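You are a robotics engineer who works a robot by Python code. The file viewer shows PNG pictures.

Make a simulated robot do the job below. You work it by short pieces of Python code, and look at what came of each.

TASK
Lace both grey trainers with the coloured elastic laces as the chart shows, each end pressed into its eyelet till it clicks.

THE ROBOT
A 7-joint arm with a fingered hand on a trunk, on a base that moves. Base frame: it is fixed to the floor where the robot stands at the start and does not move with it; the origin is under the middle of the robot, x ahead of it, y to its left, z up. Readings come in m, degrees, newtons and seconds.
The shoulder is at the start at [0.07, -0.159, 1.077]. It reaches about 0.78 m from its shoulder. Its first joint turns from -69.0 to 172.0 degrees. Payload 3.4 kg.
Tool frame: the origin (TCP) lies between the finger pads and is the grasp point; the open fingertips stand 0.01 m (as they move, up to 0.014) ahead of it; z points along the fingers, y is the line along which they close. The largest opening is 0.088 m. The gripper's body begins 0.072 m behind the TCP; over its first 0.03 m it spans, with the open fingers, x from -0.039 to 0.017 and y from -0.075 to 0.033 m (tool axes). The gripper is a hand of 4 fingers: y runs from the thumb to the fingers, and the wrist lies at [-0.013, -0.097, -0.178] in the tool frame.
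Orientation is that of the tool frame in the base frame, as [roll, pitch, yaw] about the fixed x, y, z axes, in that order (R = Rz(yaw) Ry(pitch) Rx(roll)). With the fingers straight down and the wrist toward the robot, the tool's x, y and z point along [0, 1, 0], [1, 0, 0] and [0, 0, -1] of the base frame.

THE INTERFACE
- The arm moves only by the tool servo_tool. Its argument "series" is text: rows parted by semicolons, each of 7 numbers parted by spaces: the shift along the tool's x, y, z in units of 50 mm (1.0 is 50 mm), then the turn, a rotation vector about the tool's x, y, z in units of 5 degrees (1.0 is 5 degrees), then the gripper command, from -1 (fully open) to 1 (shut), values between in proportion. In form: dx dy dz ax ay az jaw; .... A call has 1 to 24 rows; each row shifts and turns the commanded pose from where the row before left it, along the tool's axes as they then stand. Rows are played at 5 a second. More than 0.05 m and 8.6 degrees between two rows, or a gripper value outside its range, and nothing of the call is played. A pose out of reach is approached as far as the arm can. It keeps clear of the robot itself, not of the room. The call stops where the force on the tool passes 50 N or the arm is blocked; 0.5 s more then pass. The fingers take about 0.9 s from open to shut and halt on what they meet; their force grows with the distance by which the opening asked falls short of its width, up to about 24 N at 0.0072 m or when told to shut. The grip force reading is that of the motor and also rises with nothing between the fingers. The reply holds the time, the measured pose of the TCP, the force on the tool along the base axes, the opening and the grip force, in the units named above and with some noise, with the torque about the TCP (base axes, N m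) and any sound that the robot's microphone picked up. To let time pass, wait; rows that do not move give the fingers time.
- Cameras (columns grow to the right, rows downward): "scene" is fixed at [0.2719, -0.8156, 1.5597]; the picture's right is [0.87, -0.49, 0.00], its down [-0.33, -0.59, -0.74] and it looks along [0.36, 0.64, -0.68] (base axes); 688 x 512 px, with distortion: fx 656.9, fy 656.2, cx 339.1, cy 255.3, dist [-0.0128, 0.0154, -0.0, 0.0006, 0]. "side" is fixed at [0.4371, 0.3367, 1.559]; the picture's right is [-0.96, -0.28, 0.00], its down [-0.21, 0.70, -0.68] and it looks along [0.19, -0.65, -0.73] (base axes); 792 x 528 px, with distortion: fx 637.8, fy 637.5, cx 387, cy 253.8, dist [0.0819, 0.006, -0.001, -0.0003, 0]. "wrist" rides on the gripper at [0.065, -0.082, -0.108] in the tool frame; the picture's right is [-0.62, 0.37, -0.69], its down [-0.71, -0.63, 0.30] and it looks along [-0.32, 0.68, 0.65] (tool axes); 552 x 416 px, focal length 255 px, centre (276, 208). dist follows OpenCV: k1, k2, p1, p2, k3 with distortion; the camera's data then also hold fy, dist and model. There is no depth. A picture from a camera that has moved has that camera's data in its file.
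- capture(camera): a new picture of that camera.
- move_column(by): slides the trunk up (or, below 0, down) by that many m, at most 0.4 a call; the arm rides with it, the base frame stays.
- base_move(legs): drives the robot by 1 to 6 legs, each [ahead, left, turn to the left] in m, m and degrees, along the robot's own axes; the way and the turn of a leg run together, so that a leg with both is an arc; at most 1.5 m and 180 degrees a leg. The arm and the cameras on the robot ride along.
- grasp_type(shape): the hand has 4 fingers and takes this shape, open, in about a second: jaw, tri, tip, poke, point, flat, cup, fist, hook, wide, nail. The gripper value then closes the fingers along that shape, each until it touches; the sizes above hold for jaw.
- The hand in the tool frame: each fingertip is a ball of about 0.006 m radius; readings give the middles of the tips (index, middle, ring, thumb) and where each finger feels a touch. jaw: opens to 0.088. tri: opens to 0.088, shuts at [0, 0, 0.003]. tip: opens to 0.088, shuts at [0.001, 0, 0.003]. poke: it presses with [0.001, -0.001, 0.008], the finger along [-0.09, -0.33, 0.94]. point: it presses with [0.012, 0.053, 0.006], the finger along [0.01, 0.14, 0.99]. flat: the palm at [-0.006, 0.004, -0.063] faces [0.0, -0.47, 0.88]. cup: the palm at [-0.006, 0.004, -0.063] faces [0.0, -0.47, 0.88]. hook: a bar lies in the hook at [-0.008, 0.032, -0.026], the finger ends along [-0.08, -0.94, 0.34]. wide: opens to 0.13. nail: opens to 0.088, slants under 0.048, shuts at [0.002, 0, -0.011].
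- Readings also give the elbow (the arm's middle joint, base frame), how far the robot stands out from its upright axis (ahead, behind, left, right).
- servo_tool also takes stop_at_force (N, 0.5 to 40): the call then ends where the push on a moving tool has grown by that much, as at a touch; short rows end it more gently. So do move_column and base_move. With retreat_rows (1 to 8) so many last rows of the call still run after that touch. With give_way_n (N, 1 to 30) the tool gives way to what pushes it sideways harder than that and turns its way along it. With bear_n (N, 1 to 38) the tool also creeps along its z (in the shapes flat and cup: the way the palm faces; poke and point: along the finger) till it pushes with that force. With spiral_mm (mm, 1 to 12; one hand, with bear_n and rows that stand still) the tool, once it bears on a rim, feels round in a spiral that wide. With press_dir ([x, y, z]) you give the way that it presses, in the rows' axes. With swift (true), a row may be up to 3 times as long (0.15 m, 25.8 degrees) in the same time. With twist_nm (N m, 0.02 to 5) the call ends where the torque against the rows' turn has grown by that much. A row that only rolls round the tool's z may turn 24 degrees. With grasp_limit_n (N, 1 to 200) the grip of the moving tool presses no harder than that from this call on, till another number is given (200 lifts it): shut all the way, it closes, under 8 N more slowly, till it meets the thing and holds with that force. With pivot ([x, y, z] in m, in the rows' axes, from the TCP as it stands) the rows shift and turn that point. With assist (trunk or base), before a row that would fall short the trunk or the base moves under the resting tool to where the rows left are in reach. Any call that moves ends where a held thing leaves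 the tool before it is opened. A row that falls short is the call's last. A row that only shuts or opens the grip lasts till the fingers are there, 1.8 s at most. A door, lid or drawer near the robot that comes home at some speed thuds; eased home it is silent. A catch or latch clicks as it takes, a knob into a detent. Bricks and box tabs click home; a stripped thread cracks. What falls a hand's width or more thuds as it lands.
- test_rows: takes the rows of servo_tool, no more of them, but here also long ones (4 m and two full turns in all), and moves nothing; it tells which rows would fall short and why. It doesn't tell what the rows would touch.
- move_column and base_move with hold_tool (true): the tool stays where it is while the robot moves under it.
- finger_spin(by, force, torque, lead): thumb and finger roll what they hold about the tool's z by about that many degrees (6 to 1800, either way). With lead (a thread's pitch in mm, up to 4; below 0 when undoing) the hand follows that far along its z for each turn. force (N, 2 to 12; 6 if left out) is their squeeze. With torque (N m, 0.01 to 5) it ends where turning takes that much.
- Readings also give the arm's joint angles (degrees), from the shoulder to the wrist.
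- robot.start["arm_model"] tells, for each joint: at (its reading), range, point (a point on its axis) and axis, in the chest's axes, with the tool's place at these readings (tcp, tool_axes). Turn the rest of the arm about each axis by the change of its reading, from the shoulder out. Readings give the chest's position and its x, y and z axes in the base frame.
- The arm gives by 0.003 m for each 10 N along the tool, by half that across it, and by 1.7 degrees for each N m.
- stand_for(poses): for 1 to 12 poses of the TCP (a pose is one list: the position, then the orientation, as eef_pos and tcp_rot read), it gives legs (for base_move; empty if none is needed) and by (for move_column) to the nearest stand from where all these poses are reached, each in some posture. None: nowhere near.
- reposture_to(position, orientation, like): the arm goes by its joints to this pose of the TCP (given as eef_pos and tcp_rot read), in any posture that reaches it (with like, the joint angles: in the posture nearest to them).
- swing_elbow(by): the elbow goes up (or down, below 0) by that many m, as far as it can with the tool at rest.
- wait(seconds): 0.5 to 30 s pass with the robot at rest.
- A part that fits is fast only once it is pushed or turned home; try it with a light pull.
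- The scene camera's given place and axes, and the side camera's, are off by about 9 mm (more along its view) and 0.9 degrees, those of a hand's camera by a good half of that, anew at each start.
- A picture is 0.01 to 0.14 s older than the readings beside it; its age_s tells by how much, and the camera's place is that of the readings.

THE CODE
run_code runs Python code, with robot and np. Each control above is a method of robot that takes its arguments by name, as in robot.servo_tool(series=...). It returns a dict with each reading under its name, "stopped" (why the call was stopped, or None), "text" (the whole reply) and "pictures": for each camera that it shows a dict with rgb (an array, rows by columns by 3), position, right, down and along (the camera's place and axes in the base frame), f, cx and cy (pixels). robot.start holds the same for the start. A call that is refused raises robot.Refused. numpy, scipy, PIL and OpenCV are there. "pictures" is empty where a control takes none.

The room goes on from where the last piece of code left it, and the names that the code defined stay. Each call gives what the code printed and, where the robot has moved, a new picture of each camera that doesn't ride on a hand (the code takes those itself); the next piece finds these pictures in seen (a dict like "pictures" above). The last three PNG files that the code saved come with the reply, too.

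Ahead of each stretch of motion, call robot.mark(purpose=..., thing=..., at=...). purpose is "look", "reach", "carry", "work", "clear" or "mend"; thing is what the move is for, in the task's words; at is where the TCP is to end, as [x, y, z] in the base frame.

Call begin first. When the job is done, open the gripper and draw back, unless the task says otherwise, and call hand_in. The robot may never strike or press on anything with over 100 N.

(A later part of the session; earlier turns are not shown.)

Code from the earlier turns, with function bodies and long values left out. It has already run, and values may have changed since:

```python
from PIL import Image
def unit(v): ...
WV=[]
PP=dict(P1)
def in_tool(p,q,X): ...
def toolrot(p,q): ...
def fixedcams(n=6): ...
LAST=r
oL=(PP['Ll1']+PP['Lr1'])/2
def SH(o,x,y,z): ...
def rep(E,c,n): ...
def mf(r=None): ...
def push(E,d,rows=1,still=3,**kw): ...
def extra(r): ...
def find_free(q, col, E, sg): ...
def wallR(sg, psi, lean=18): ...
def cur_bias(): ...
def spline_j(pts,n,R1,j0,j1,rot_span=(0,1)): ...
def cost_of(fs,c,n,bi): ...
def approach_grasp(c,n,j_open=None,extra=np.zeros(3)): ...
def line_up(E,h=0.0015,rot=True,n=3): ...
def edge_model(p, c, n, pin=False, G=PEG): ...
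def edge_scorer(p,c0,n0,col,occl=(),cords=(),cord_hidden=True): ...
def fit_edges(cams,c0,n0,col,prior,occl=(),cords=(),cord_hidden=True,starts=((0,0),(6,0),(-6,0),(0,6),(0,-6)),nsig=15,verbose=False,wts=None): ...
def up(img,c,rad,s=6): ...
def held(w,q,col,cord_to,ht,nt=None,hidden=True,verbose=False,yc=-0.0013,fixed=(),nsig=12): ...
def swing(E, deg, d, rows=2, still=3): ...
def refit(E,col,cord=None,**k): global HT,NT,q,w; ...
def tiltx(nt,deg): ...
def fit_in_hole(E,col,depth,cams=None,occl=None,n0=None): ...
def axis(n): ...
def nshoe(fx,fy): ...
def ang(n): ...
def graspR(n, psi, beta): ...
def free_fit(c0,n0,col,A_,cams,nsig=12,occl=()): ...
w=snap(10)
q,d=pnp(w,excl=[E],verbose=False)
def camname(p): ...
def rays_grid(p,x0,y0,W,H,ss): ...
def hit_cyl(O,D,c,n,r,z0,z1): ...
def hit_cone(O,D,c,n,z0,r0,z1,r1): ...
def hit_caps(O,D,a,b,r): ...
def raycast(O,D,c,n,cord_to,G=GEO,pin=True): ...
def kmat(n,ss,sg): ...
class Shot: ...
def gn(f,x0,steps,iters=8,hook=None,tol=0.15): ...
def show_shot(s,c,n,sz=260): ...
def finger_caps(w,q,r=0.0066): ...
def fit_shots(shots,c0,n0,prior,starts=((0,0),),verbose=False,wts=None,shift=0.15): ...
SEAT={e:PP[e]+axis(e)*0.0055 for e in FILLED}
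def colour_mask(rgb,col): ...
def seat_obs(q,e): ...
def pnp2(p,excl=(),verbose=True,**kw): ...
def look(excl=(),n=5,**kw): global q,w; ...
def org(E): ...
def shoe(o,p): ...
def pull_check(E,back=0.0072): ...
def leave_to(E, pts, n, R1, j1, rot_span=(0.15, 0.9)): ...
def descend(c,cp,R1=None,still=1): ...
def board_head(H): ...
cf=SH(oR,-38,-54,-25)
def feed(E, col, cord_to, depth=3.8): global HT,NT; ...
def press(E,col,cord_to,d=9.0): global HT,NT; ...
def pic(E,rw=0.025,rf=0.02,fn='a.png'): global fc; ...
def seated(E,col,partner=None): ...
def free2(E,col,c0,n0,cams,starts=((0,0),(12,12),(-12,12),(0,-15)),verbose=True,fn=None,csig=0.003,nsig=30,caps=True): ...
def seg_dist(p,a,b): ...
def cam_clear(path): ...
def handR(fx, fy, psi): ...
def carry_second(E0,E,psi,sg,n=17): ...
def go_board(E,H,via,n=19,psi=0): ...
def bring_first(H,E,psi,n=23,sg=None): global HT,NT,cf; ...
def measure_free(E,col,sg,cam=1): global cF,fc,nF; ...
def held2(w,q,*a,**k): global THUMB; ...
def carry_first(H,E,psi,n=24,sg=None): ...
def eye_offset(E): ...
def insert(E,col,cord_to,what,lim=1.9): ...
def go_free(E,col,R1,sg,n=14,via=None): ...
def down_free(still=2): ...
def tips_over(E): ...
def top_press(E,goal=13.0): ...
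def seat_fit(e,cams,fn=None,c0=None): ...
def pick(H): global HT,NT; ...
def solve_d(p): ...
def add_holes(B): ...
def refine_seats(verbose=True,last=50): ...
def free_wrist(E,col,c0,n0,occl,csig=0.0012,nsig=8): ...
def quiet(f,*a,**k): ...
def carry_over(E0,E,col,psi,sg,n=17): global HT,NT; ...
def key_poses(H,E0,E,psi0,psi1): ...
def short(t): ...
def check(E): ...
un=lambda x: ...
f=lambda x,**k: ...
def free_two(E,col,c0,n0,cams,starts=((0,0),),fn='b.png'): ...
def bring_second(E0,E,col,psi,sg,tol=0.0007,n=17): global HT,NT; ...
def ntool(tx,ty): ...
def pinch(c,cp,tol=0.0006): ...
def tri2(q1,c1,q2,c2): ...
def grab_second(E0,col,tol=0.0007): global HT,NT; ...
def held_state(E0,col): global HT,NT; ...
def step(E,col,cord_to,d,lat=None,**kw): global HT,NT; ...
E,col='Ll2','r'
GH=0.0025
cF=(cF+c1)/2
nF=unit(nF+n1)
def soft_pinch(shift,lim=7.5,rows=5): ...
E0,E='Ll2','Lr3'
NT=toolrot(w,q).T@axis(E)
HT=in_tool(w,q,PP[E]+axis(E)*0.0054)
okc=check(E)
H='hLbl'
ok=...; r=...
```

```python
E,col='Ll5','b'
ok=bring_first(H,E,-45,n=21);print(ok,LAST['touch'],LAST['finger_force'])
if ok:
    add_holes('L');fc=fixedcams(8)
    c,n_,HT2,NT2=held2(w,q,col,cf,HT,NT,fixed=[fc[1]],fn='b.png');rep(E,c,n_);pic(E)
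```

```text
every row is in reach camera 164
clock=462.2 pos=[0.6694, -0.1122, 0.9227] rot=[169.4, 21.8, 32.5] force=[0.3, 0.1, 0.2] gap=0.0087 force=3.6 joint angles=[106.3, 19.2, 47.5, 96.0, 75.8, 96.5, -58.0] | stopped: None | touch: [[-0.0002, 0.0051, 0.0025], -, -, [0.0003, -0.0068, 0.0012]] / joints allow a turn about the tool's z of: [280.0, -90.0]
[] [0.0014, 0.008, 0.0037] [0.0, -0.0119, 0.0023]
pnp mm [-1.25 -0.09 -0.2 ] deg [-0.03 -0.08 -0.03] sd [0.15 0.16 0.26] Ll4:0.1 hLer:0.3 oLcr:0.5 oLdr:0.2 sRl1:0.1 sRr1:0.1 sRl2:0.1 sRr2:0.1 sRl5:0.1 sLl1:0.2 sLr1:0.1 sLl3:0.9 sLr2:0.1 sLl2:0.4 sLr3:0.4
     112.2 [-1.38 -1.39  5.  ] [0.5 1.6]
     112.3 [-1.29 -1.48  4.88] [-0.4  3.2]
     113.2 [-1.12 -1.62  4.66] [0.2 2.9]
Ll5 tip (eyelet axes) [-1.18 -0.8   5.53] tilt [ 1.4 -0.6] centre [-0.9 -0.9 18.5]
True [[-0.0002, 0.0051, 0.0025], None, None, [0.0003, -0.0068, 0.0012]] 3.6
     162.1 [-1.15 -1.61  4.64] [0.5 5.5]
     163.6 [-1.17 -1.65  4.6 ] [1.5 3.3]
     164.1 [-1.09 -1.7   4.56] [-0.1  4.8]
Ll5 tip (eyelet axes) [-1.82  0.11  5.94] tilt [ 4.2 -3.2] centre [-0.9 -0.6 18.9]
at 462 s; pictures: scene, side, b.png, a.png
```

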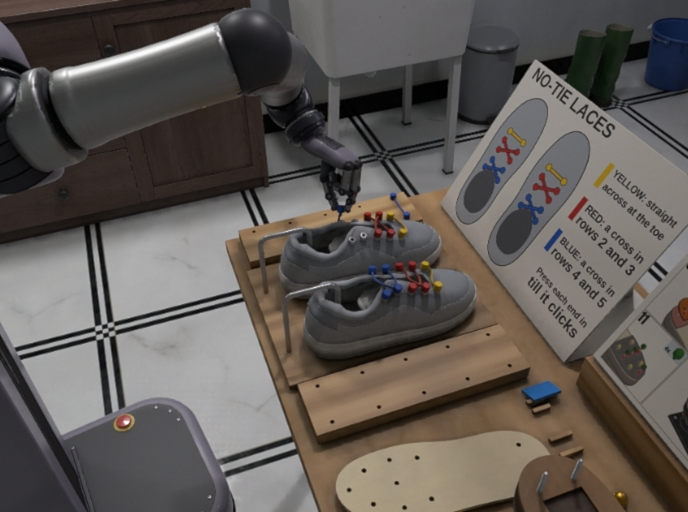

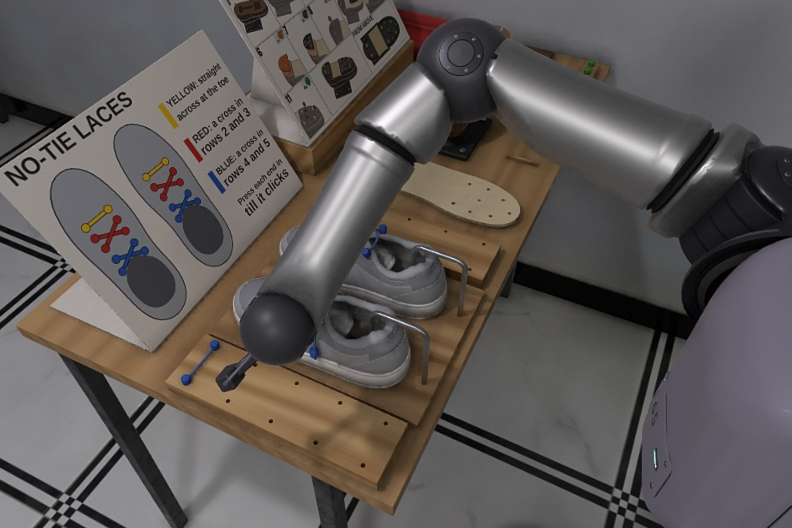

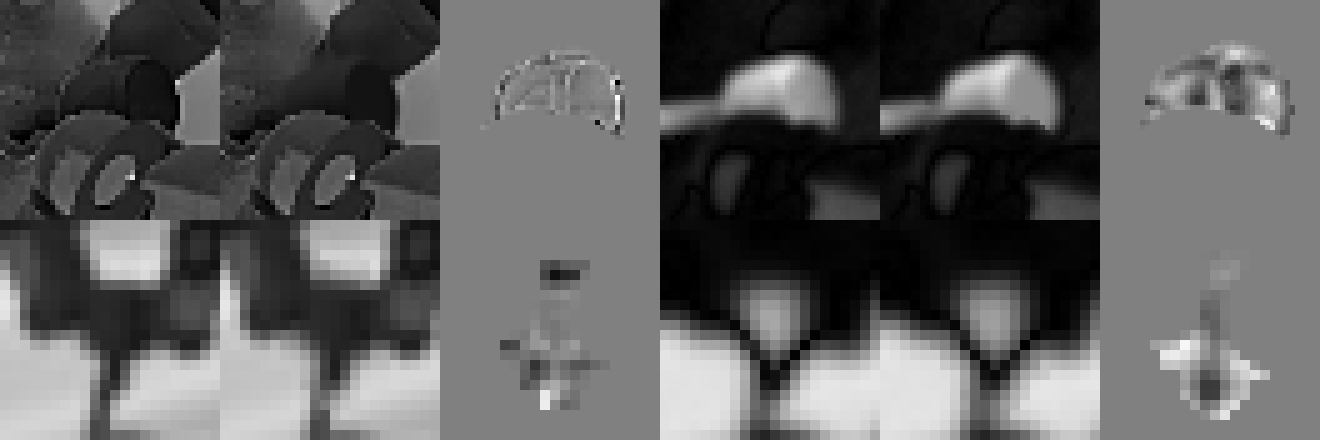

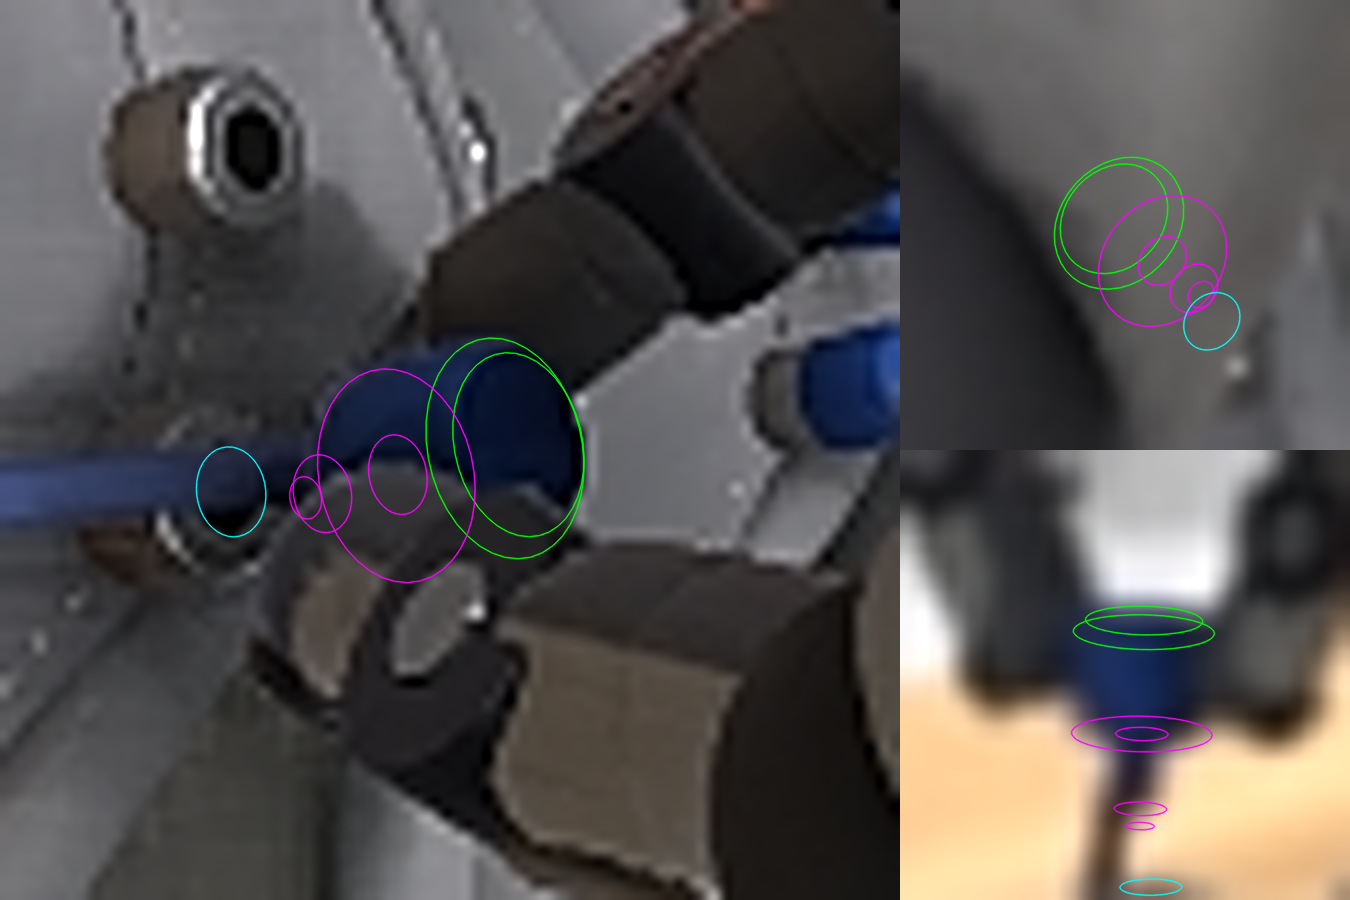

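```python
HT=np.array([-.0015,-.0012,.0053]);NT=unit(np.array([0.005,0.04,-1.]))
robot.mark(purpose='work',thing='blue lace, first end into left shoe eyelet l5',at=list(PP[E]+axis(E)*0.010))
print(feed(E,col,cf,depth=4.5));print(LAST['touch'],LAST['finger_gap'],LAST['finger_force']);pic(E)
print(np.round(in_tool(w,q,PP[E]+axis(E)*0.0103)*1000,2),np.round(np.degrees(np.arcsin(toolrot(w,q).T@axis(E))),1))
```

```text
Ll5 tip (eyelet axes) [-0.45  0.25  1.85] tilt [-0.1 -0. ] centre [-0.5  0.2 14.8]
F [0.32 0.19 3.06] 9.1 0.0071 None [] [0.0014, 0.008, 0.0037] [-0.0003, -0.0108, 0.0022]
     64.0 [-2.26 -1.11  4.61] [-2.4  1.8]
Ll5 tip (eyelet axes) [ 0.12 -0.62 -3.19] tilt [-2.4 -1.6] centre [-0.4 -1.   9.8]
True
[[0.0, 0.0037, 0.0046], None, None, [-0.0013, -0.0071, 0.003]] 0.0071 9.1
[-1.24 -1.47  4.1 ] [  0.4   2.4 -87.6]
at 465 s; pictures: scene, side, a.png
```

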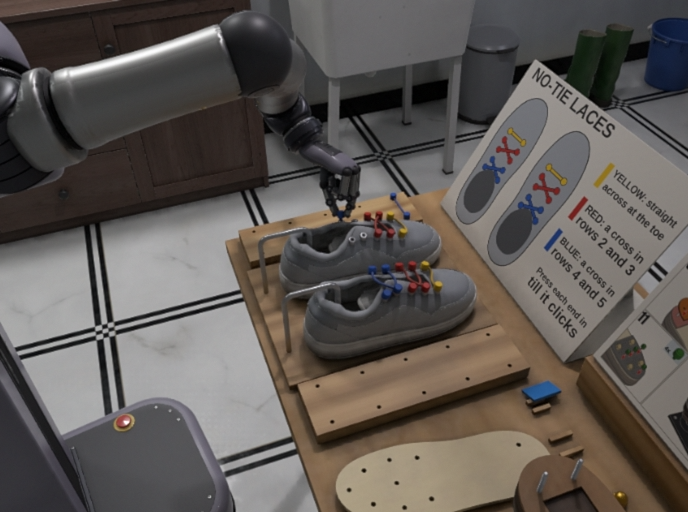

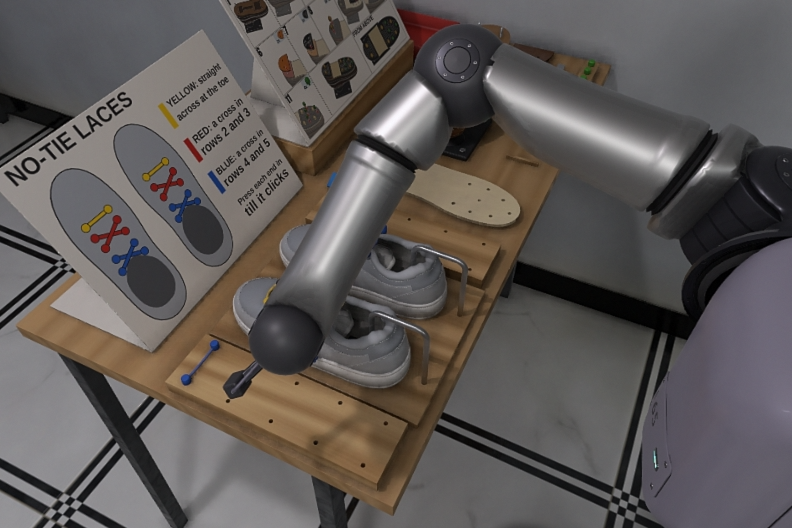

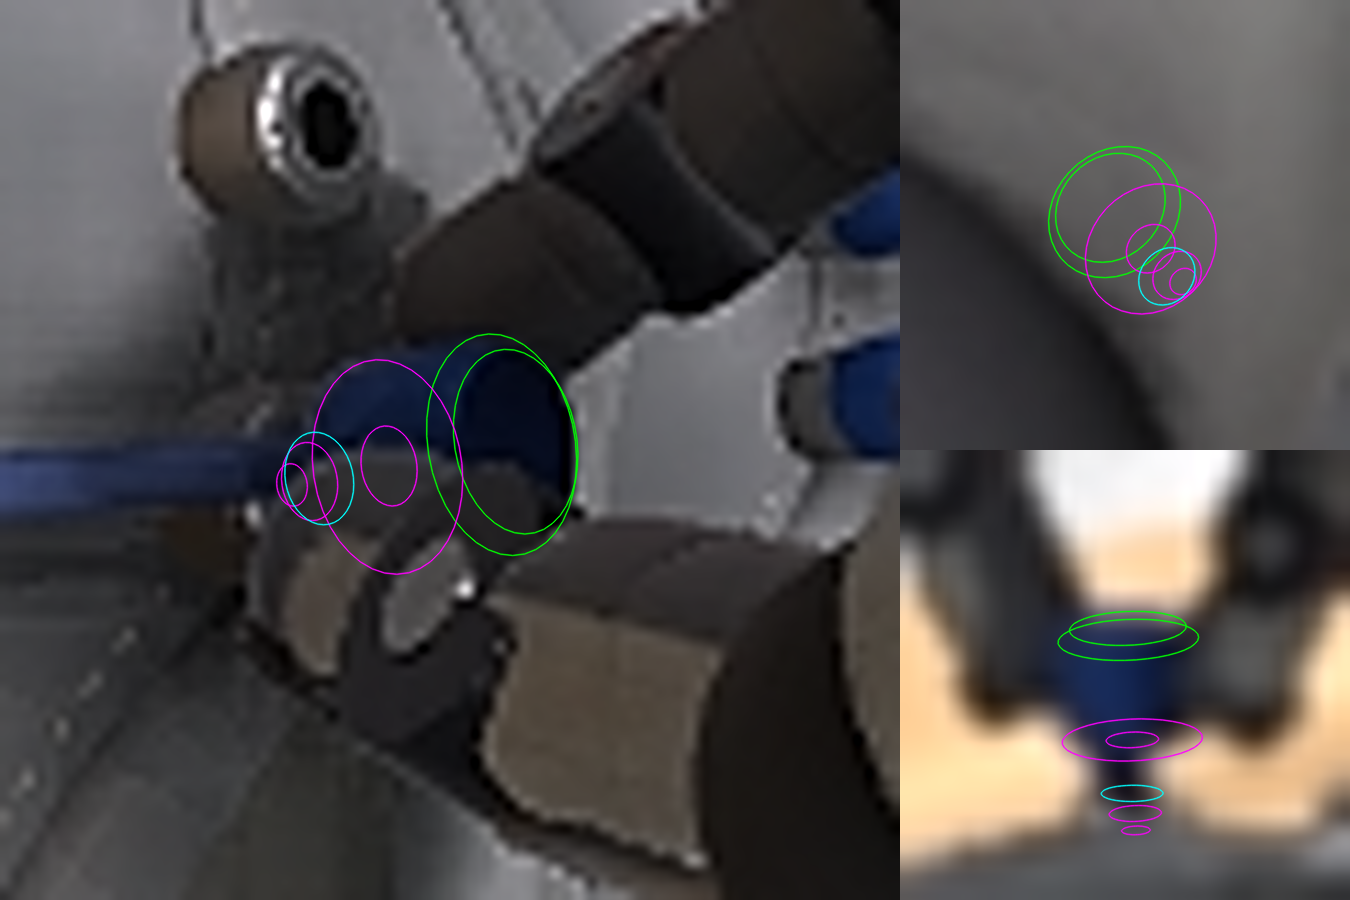

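```python
ok=step(E,col,cf,5.0,lat=[0.1,0.2],grasp_limit_n=8);print(ok);pic(E)
print(np.round(in_tool(w,q,PP[E]+axis(E)*0.008)*1000,2))
```

```text
push [ 0.1  0.2 -5. ] F [ 1.29 -0.82  6.21] grip 7.7 0.0062 None ['touch: [[-0.0004, 0.0042, 0.004], -, -, [-0.0008, -0.0072, 0.0016]]']
[] [0.0014, 0.008, 0.0037] [-0.0003, -0.0108, 0.0022]
     87.7 [-1.94 -1.13  3.17] [0.7 0.7]
Ll5 tip (eyelet axes) [ 0.05 -0.01 -4.1 ] tilt [-1.1  1.4] centre [-0.2  0.3  8.9]
offset -2.49 height of pinch 0.25
False
[-2.03 -0.82  4.08]
at 467 s; pictures: scene, side, a.png
```

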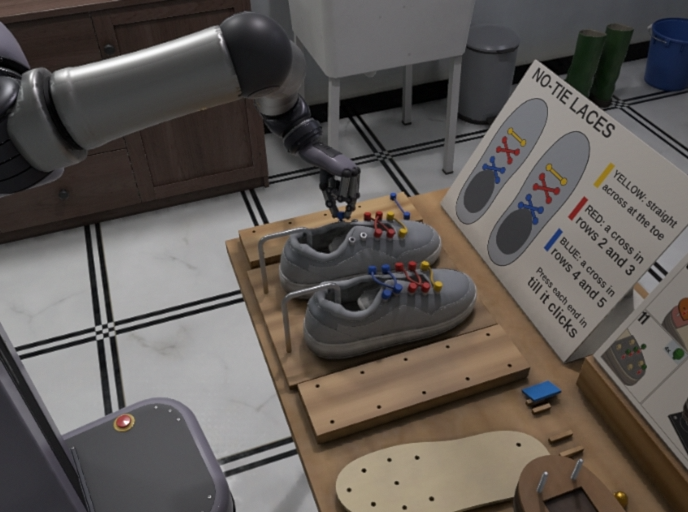

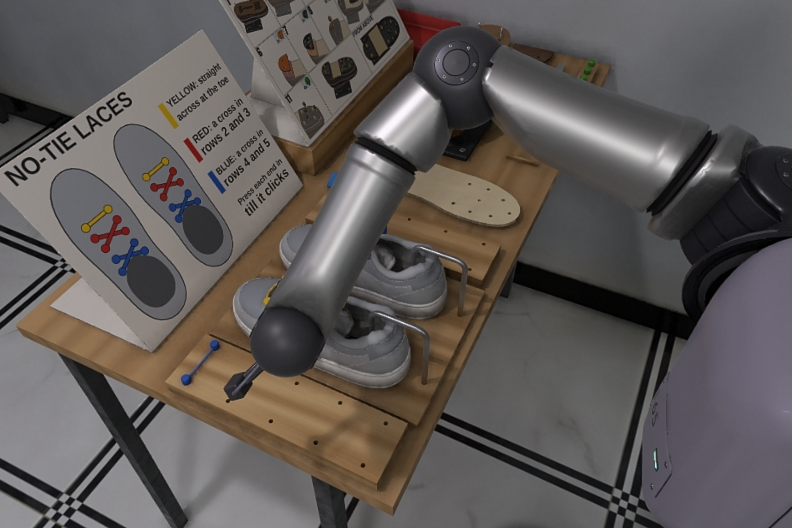

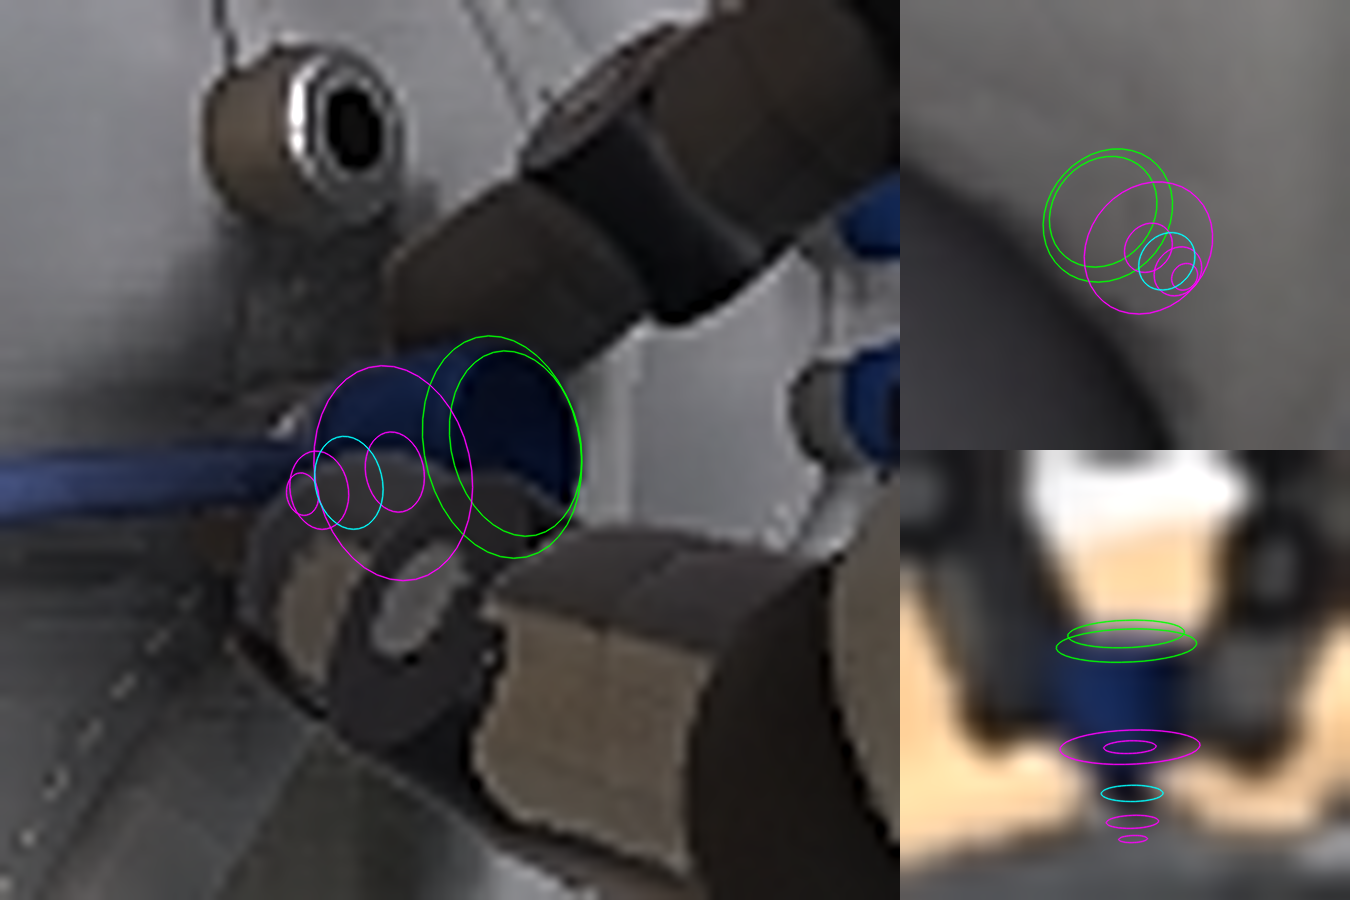

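```python
ok=step(E,col,cf,4.0,lat=[0.3,-0.2],grasp_limit_n=9);print(ok);pic(E)
```

```text
push [ 0.3 -0.2 -4. ] F [ 1.86 -0.79  6.53] grip 8.9 0.0081 None ['touch: [[-0.0003, 0.0052, 0.0031], -, -, [-0.0001, -0.0066, 0.0023]]', 'heard: snap']
['heard: snap'] [0.0011, 0.0083, 0.003] [0.0004, -0.0108, 0.0026]
     89.2 [-1.75 -1.04  2.76] [-0.9  1.7]
Ll5 tip (eyelet axes) [ 0.34  0.06 -8.06] tilt [-1.5 -0.5] centre [-0.  -0.1  4.9]
offset -2.5 height of pinch -0.09
True
at 468 s; pictures: scene, side, a.png
```

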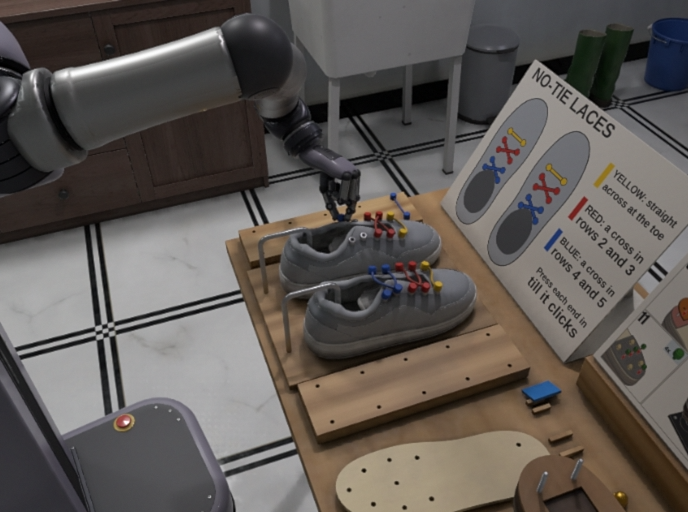

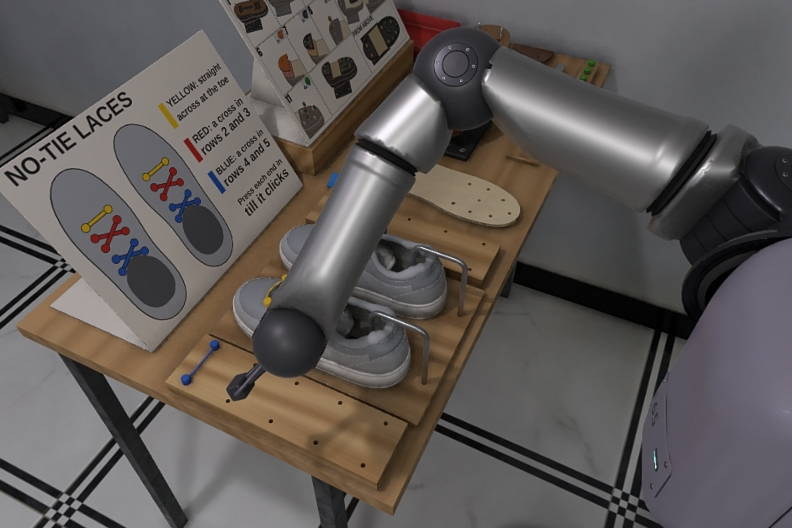

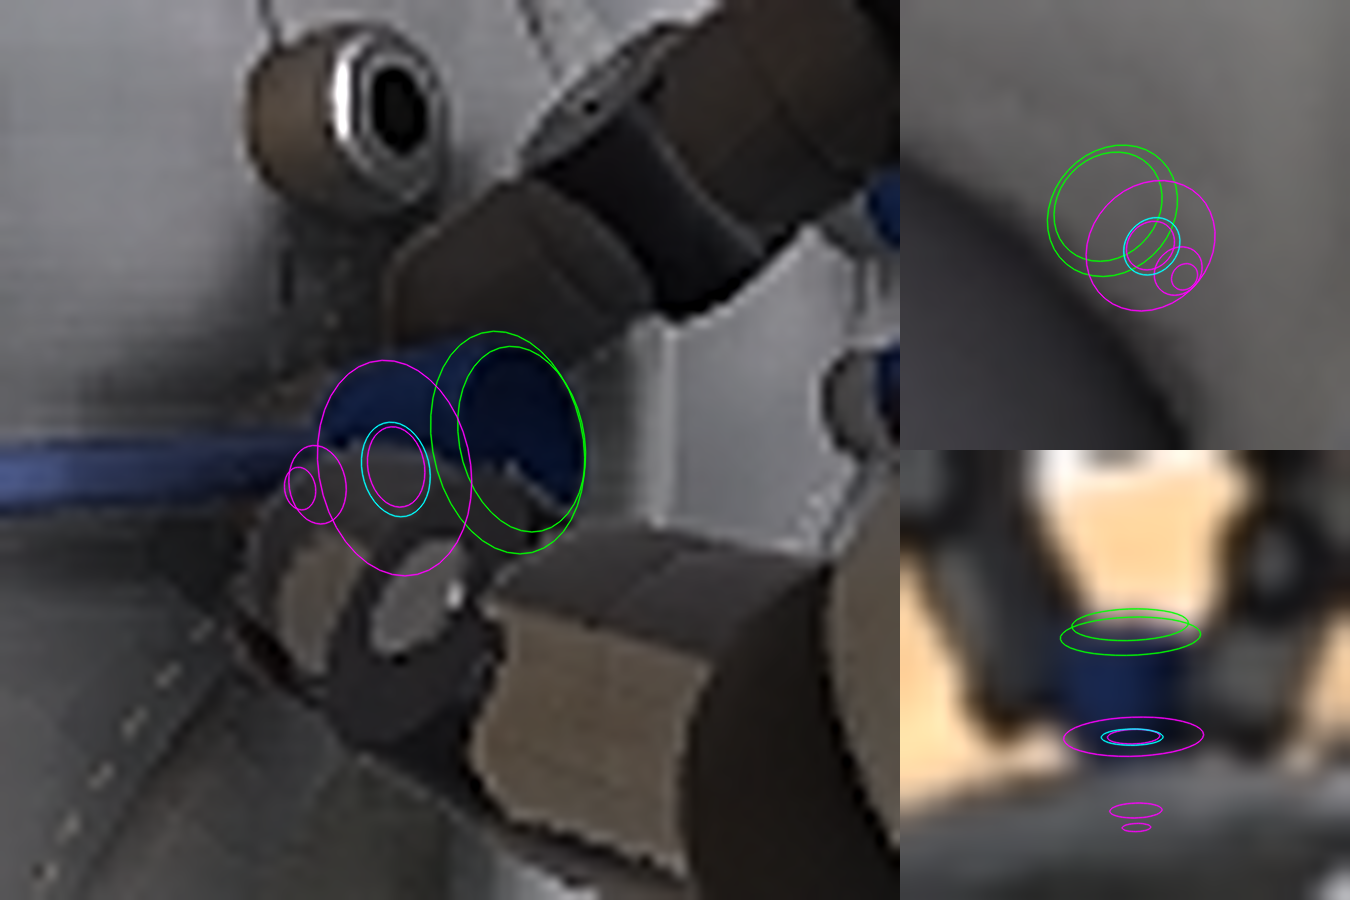

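```python
seated(E,col);print(check(E))
measure_free(E,col,1,cam=0)
```

```text
pull [ 0.65  0.32 -1.14] 3.4 None []
True
pnp mm [ 0.15 -0.38 -0.92] deg [ 0.13 -0.13  0.02] sd [0.13 0.16 0.28] Ll4:0.1 hLer:0.3 oLcr:0.6 oLdr:0.2 sRl1:0.3 sRl2:0.2 sLl1:0.1 sLr1:0.0 sLl3:1.0 sLr2:0.2 sLl2:0.7 sLr3:0.4
[-81.8  51.4 -33.4]
     259.6 [-81.6  51.3 -32.9] [ 13.7 -12.6] 61.3
     260.0 [-81.7  51.1 -33.2] [ 13.6 -11.9] 61.4
     261.0 [-81.6  51.4 -32.8] [ 13.4 -11.1] 61.2
     261.1 [-81.6  51.  -33.2] [ 13.7 -13.2] 61.4
     268.9 [-81.6  51.4 -32.8] [ 12.3 -10.6] 61.2
at 470 s; pictures: scene, side, b.png, a.png
```

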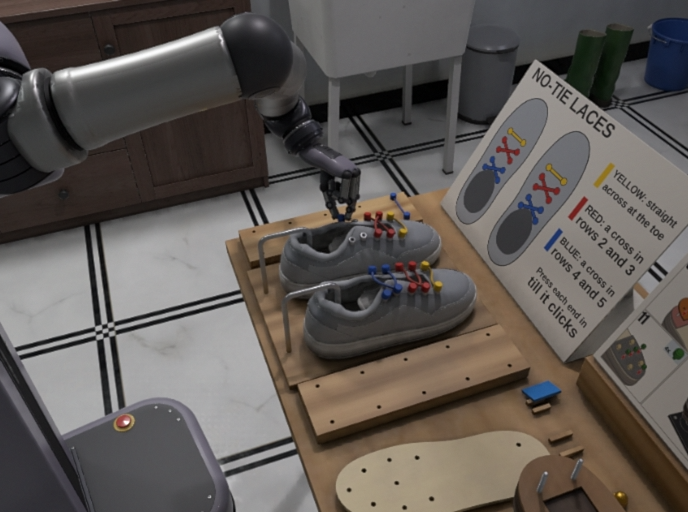

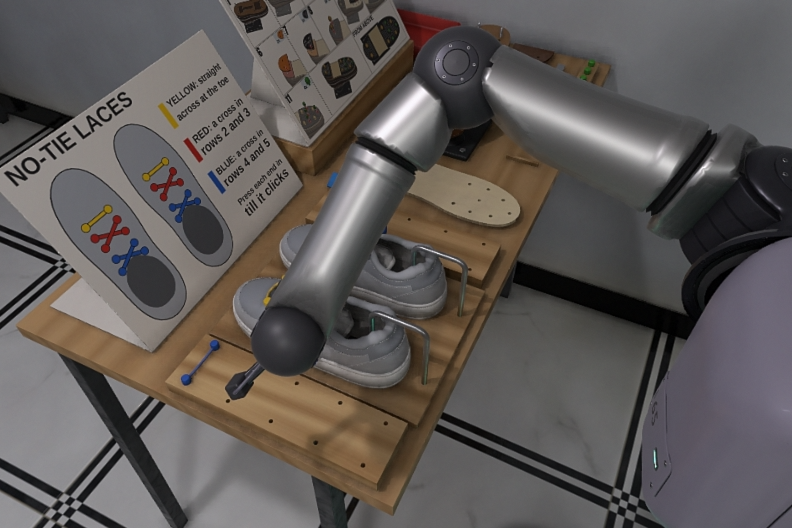

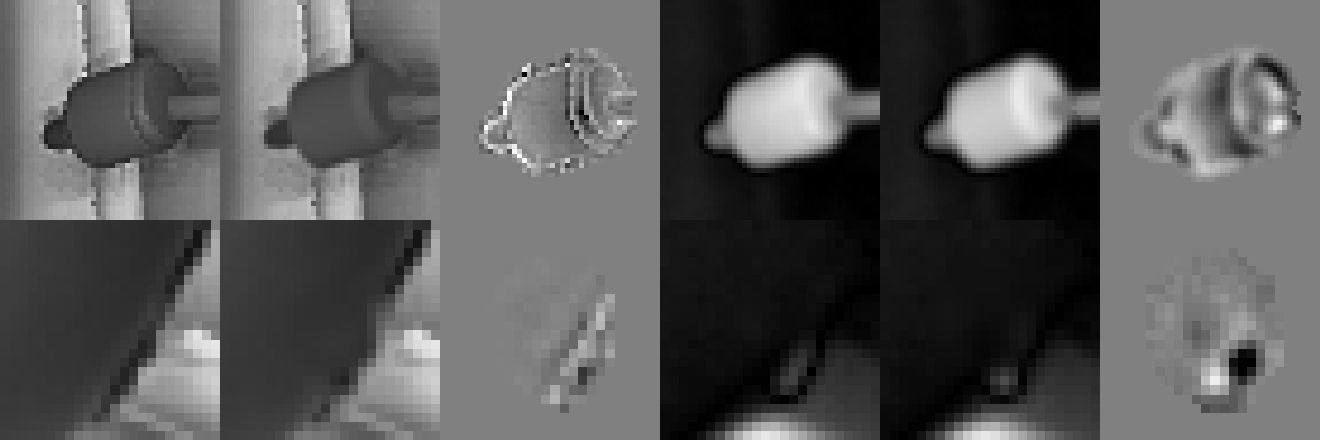

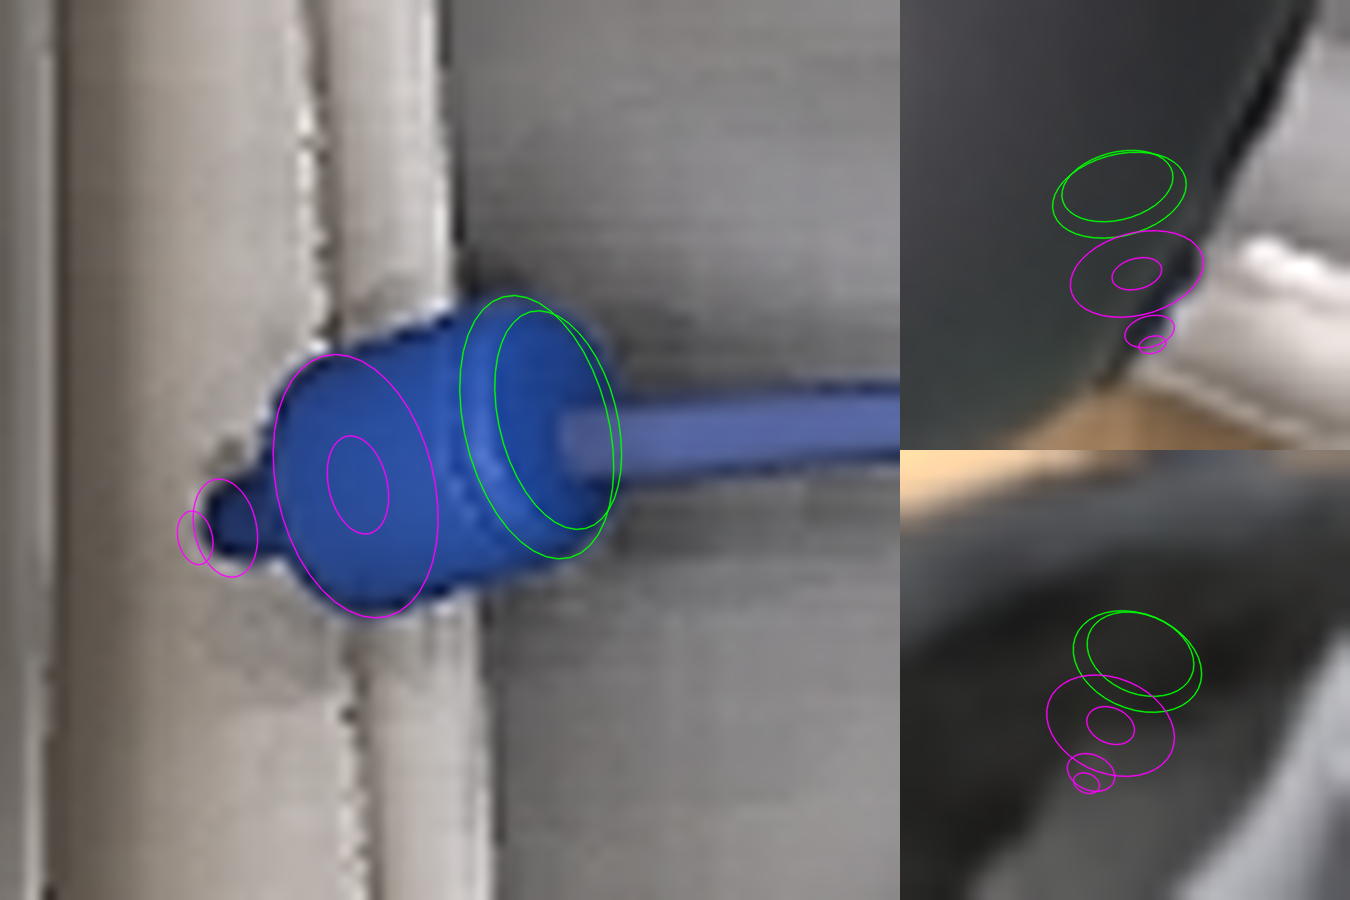

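```python
ok=go_free(E,col,handR(11,19,1.0),1);print(ok,LAST.get('touch'))
if ok:
    qp,_=solve_d(WV[-2]);c1,n1=free_two(E,col,cF,nF,[q],fn='a.png'); c2,n2=free_two(E,col,cF,nF,[q,qp])
    for c_,n_ in ((cF,nF),(c1,n1),(c2,n2)): print('contact in tool',np.round(in_tool(w,q,c_+GH*n_)*1000,2),'peg in tool',np.round(np.degrees(np.arcsin(toolrot(w,q).T@n_)),1))
    Image.fromarray(w['rgb'].astype(np.uint8)).resize((1104,832)).save('c.png')
```

```text
peg in tool [-31.    2.1 -59. ]
every row is in reach camera 130
clock=474.5 pos=[0.6721, -0.0915, 0.8671] rot=[-168.3, 18.3, 84.3] force=[0.1, -0.9, -0.1] gap=0.0229 force=0.2 joint angles=[105.3, 29.9, 44.7, 103.4, 62.7, 64.2, -94.2] | stopped: None | joints allow a turn about the tool's z of: [120.0, -50.0]
pnp mm [0.91 0.17 0.43] deg [ 0.11 -0.13  0.03] sd [0.09 0.11 0.21] hLel:0.3 hLer:0.3 oLbr:0.3 oLcl:0.2 oLcr:0.2 oLdl:0.1 oLdr:0.5 sRl1:0.0 sRl2:0.2 sRr2:0.7 sRl3:0.5 sRl4:0.1
True None
     153.7 [-81.9  51.9 -32.2] [ 12.6 -10.2] 60.8
     393.1 [-81.6  51.5 -32.7] [ 13.3 -11.1] 61.1
contact in tool [ 1.54 -0.94 16.54] peg in tool [-31.    2.4 -58.9]
contact in tool [ 1.94 -1.36 15.66] peg in tool [-28.7   1.4 -61.3]
contact in tool [ 1.67 -0.97 16.26] peg in tool [-29.6   2.1 -60.3]
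at 475 s; pictures: scene, side, a.png, b.png, c.png
```

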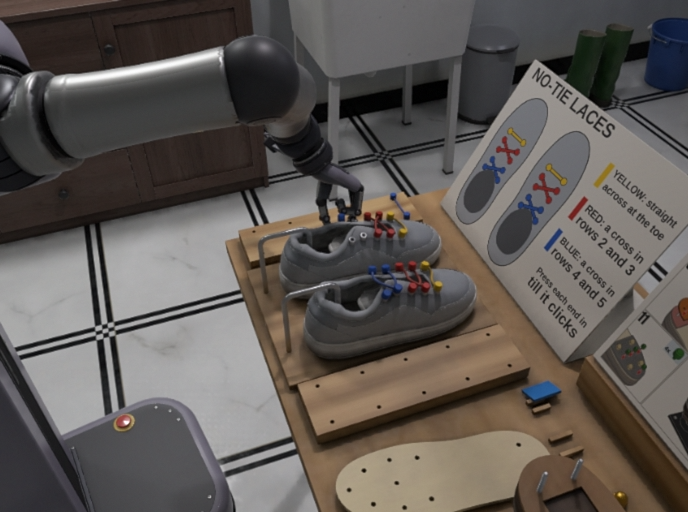

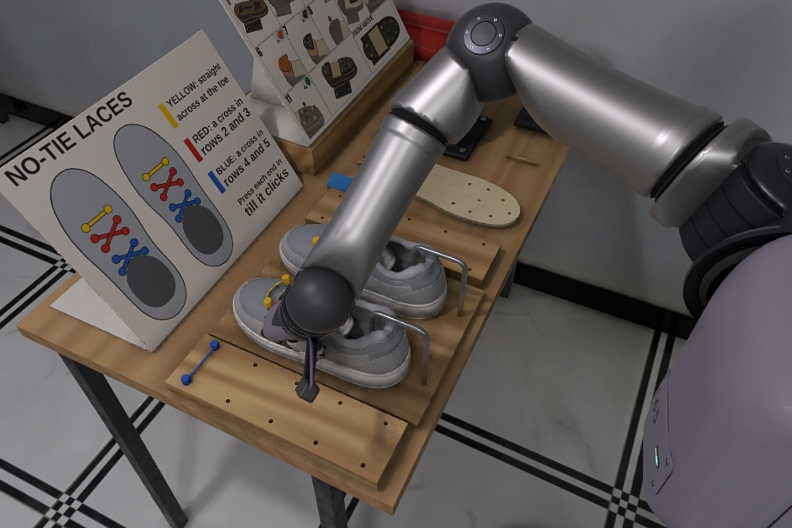

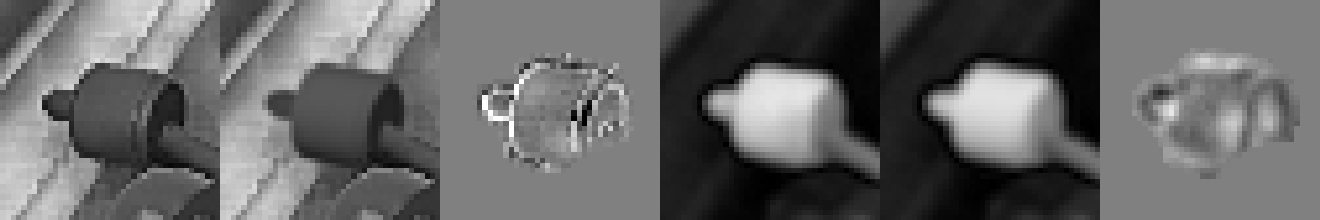

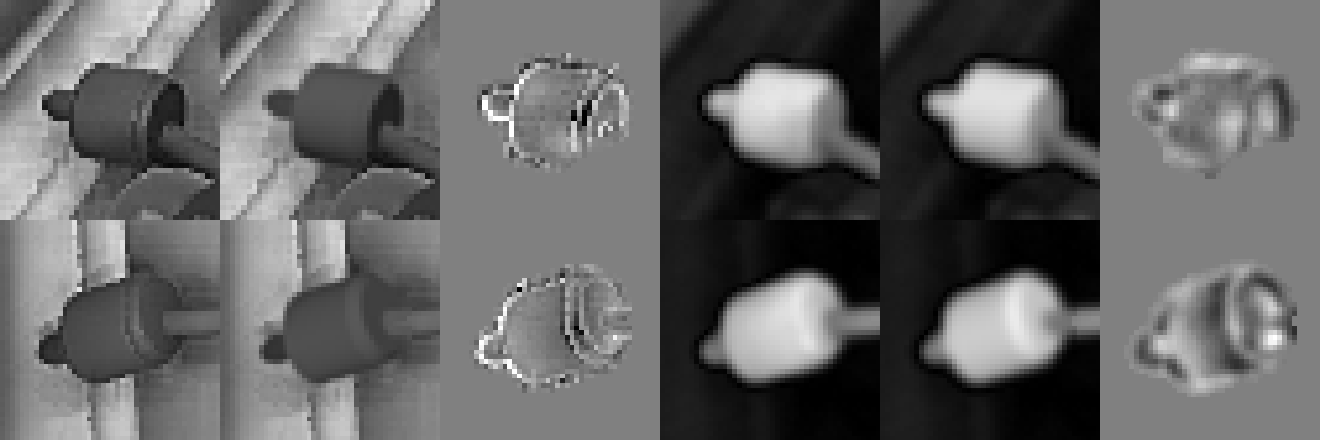

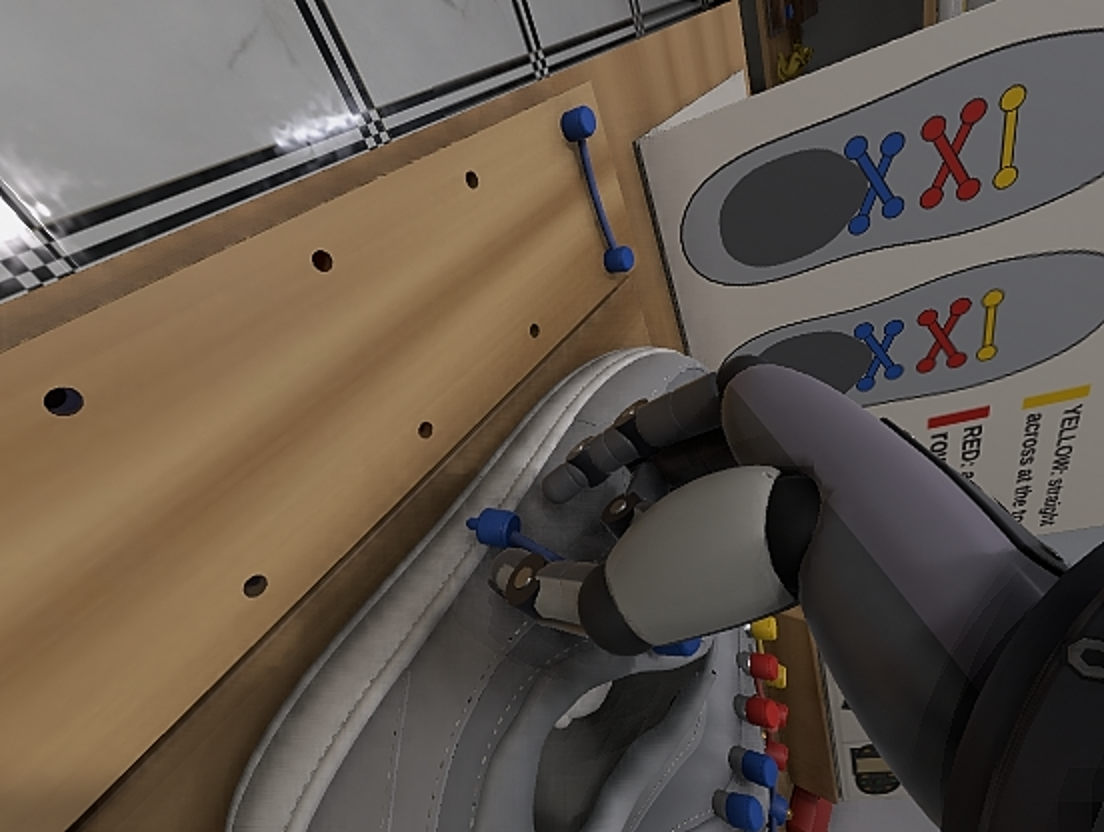

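```python
cF,nF=c2,n2;GH=0.0028
down_free();print(LAST.get('touch'))
c1,n1=free_two(E,col,cF,nF,[q],fn='b.png');print(np.round(in_tool(w,q,c1+GH*n1)*1000,2))
Image.fromarray(np.clip(w['rgb']*1.8,0,255).astype(np.uint8)).crop((225,220,315,300)).resize((1080,960),Image.BICUBIC).save('c.png')
```

```text
to go (tool) [ 1.2  0.  12.3]
[0.1  1.03 1.01] None [-0.0002, 0.0163, 0.0029] [0.0002, -0.0163, 0.0019]
pnp mm [ 0.13 -0.73  0.23] deg [ 0.11 -0.12 -0.02] sd [0.08 0.1  0.19] hLel:0.4 hLer:0.4 oLbr:0.2 oLcl:0.1 oLcr:0.2 oLdl:0.1 oLdr:0.4 sRl1:0.2 sRl2:0.1 sRr2:0.5 sRl3:0.4 sRl4:0.1
contact point in tool [-1.46 -0.84  4.95]
[[-0.0042, 0.0166, 0.0104], None, None, None]
     164.0 [-82.2  52.2 -31.7] [ 13.1 -10.8] 60.5
[-1.02 -1.57  3.84]
at 476 s; pictures: scene, side, b.png, c.png
```

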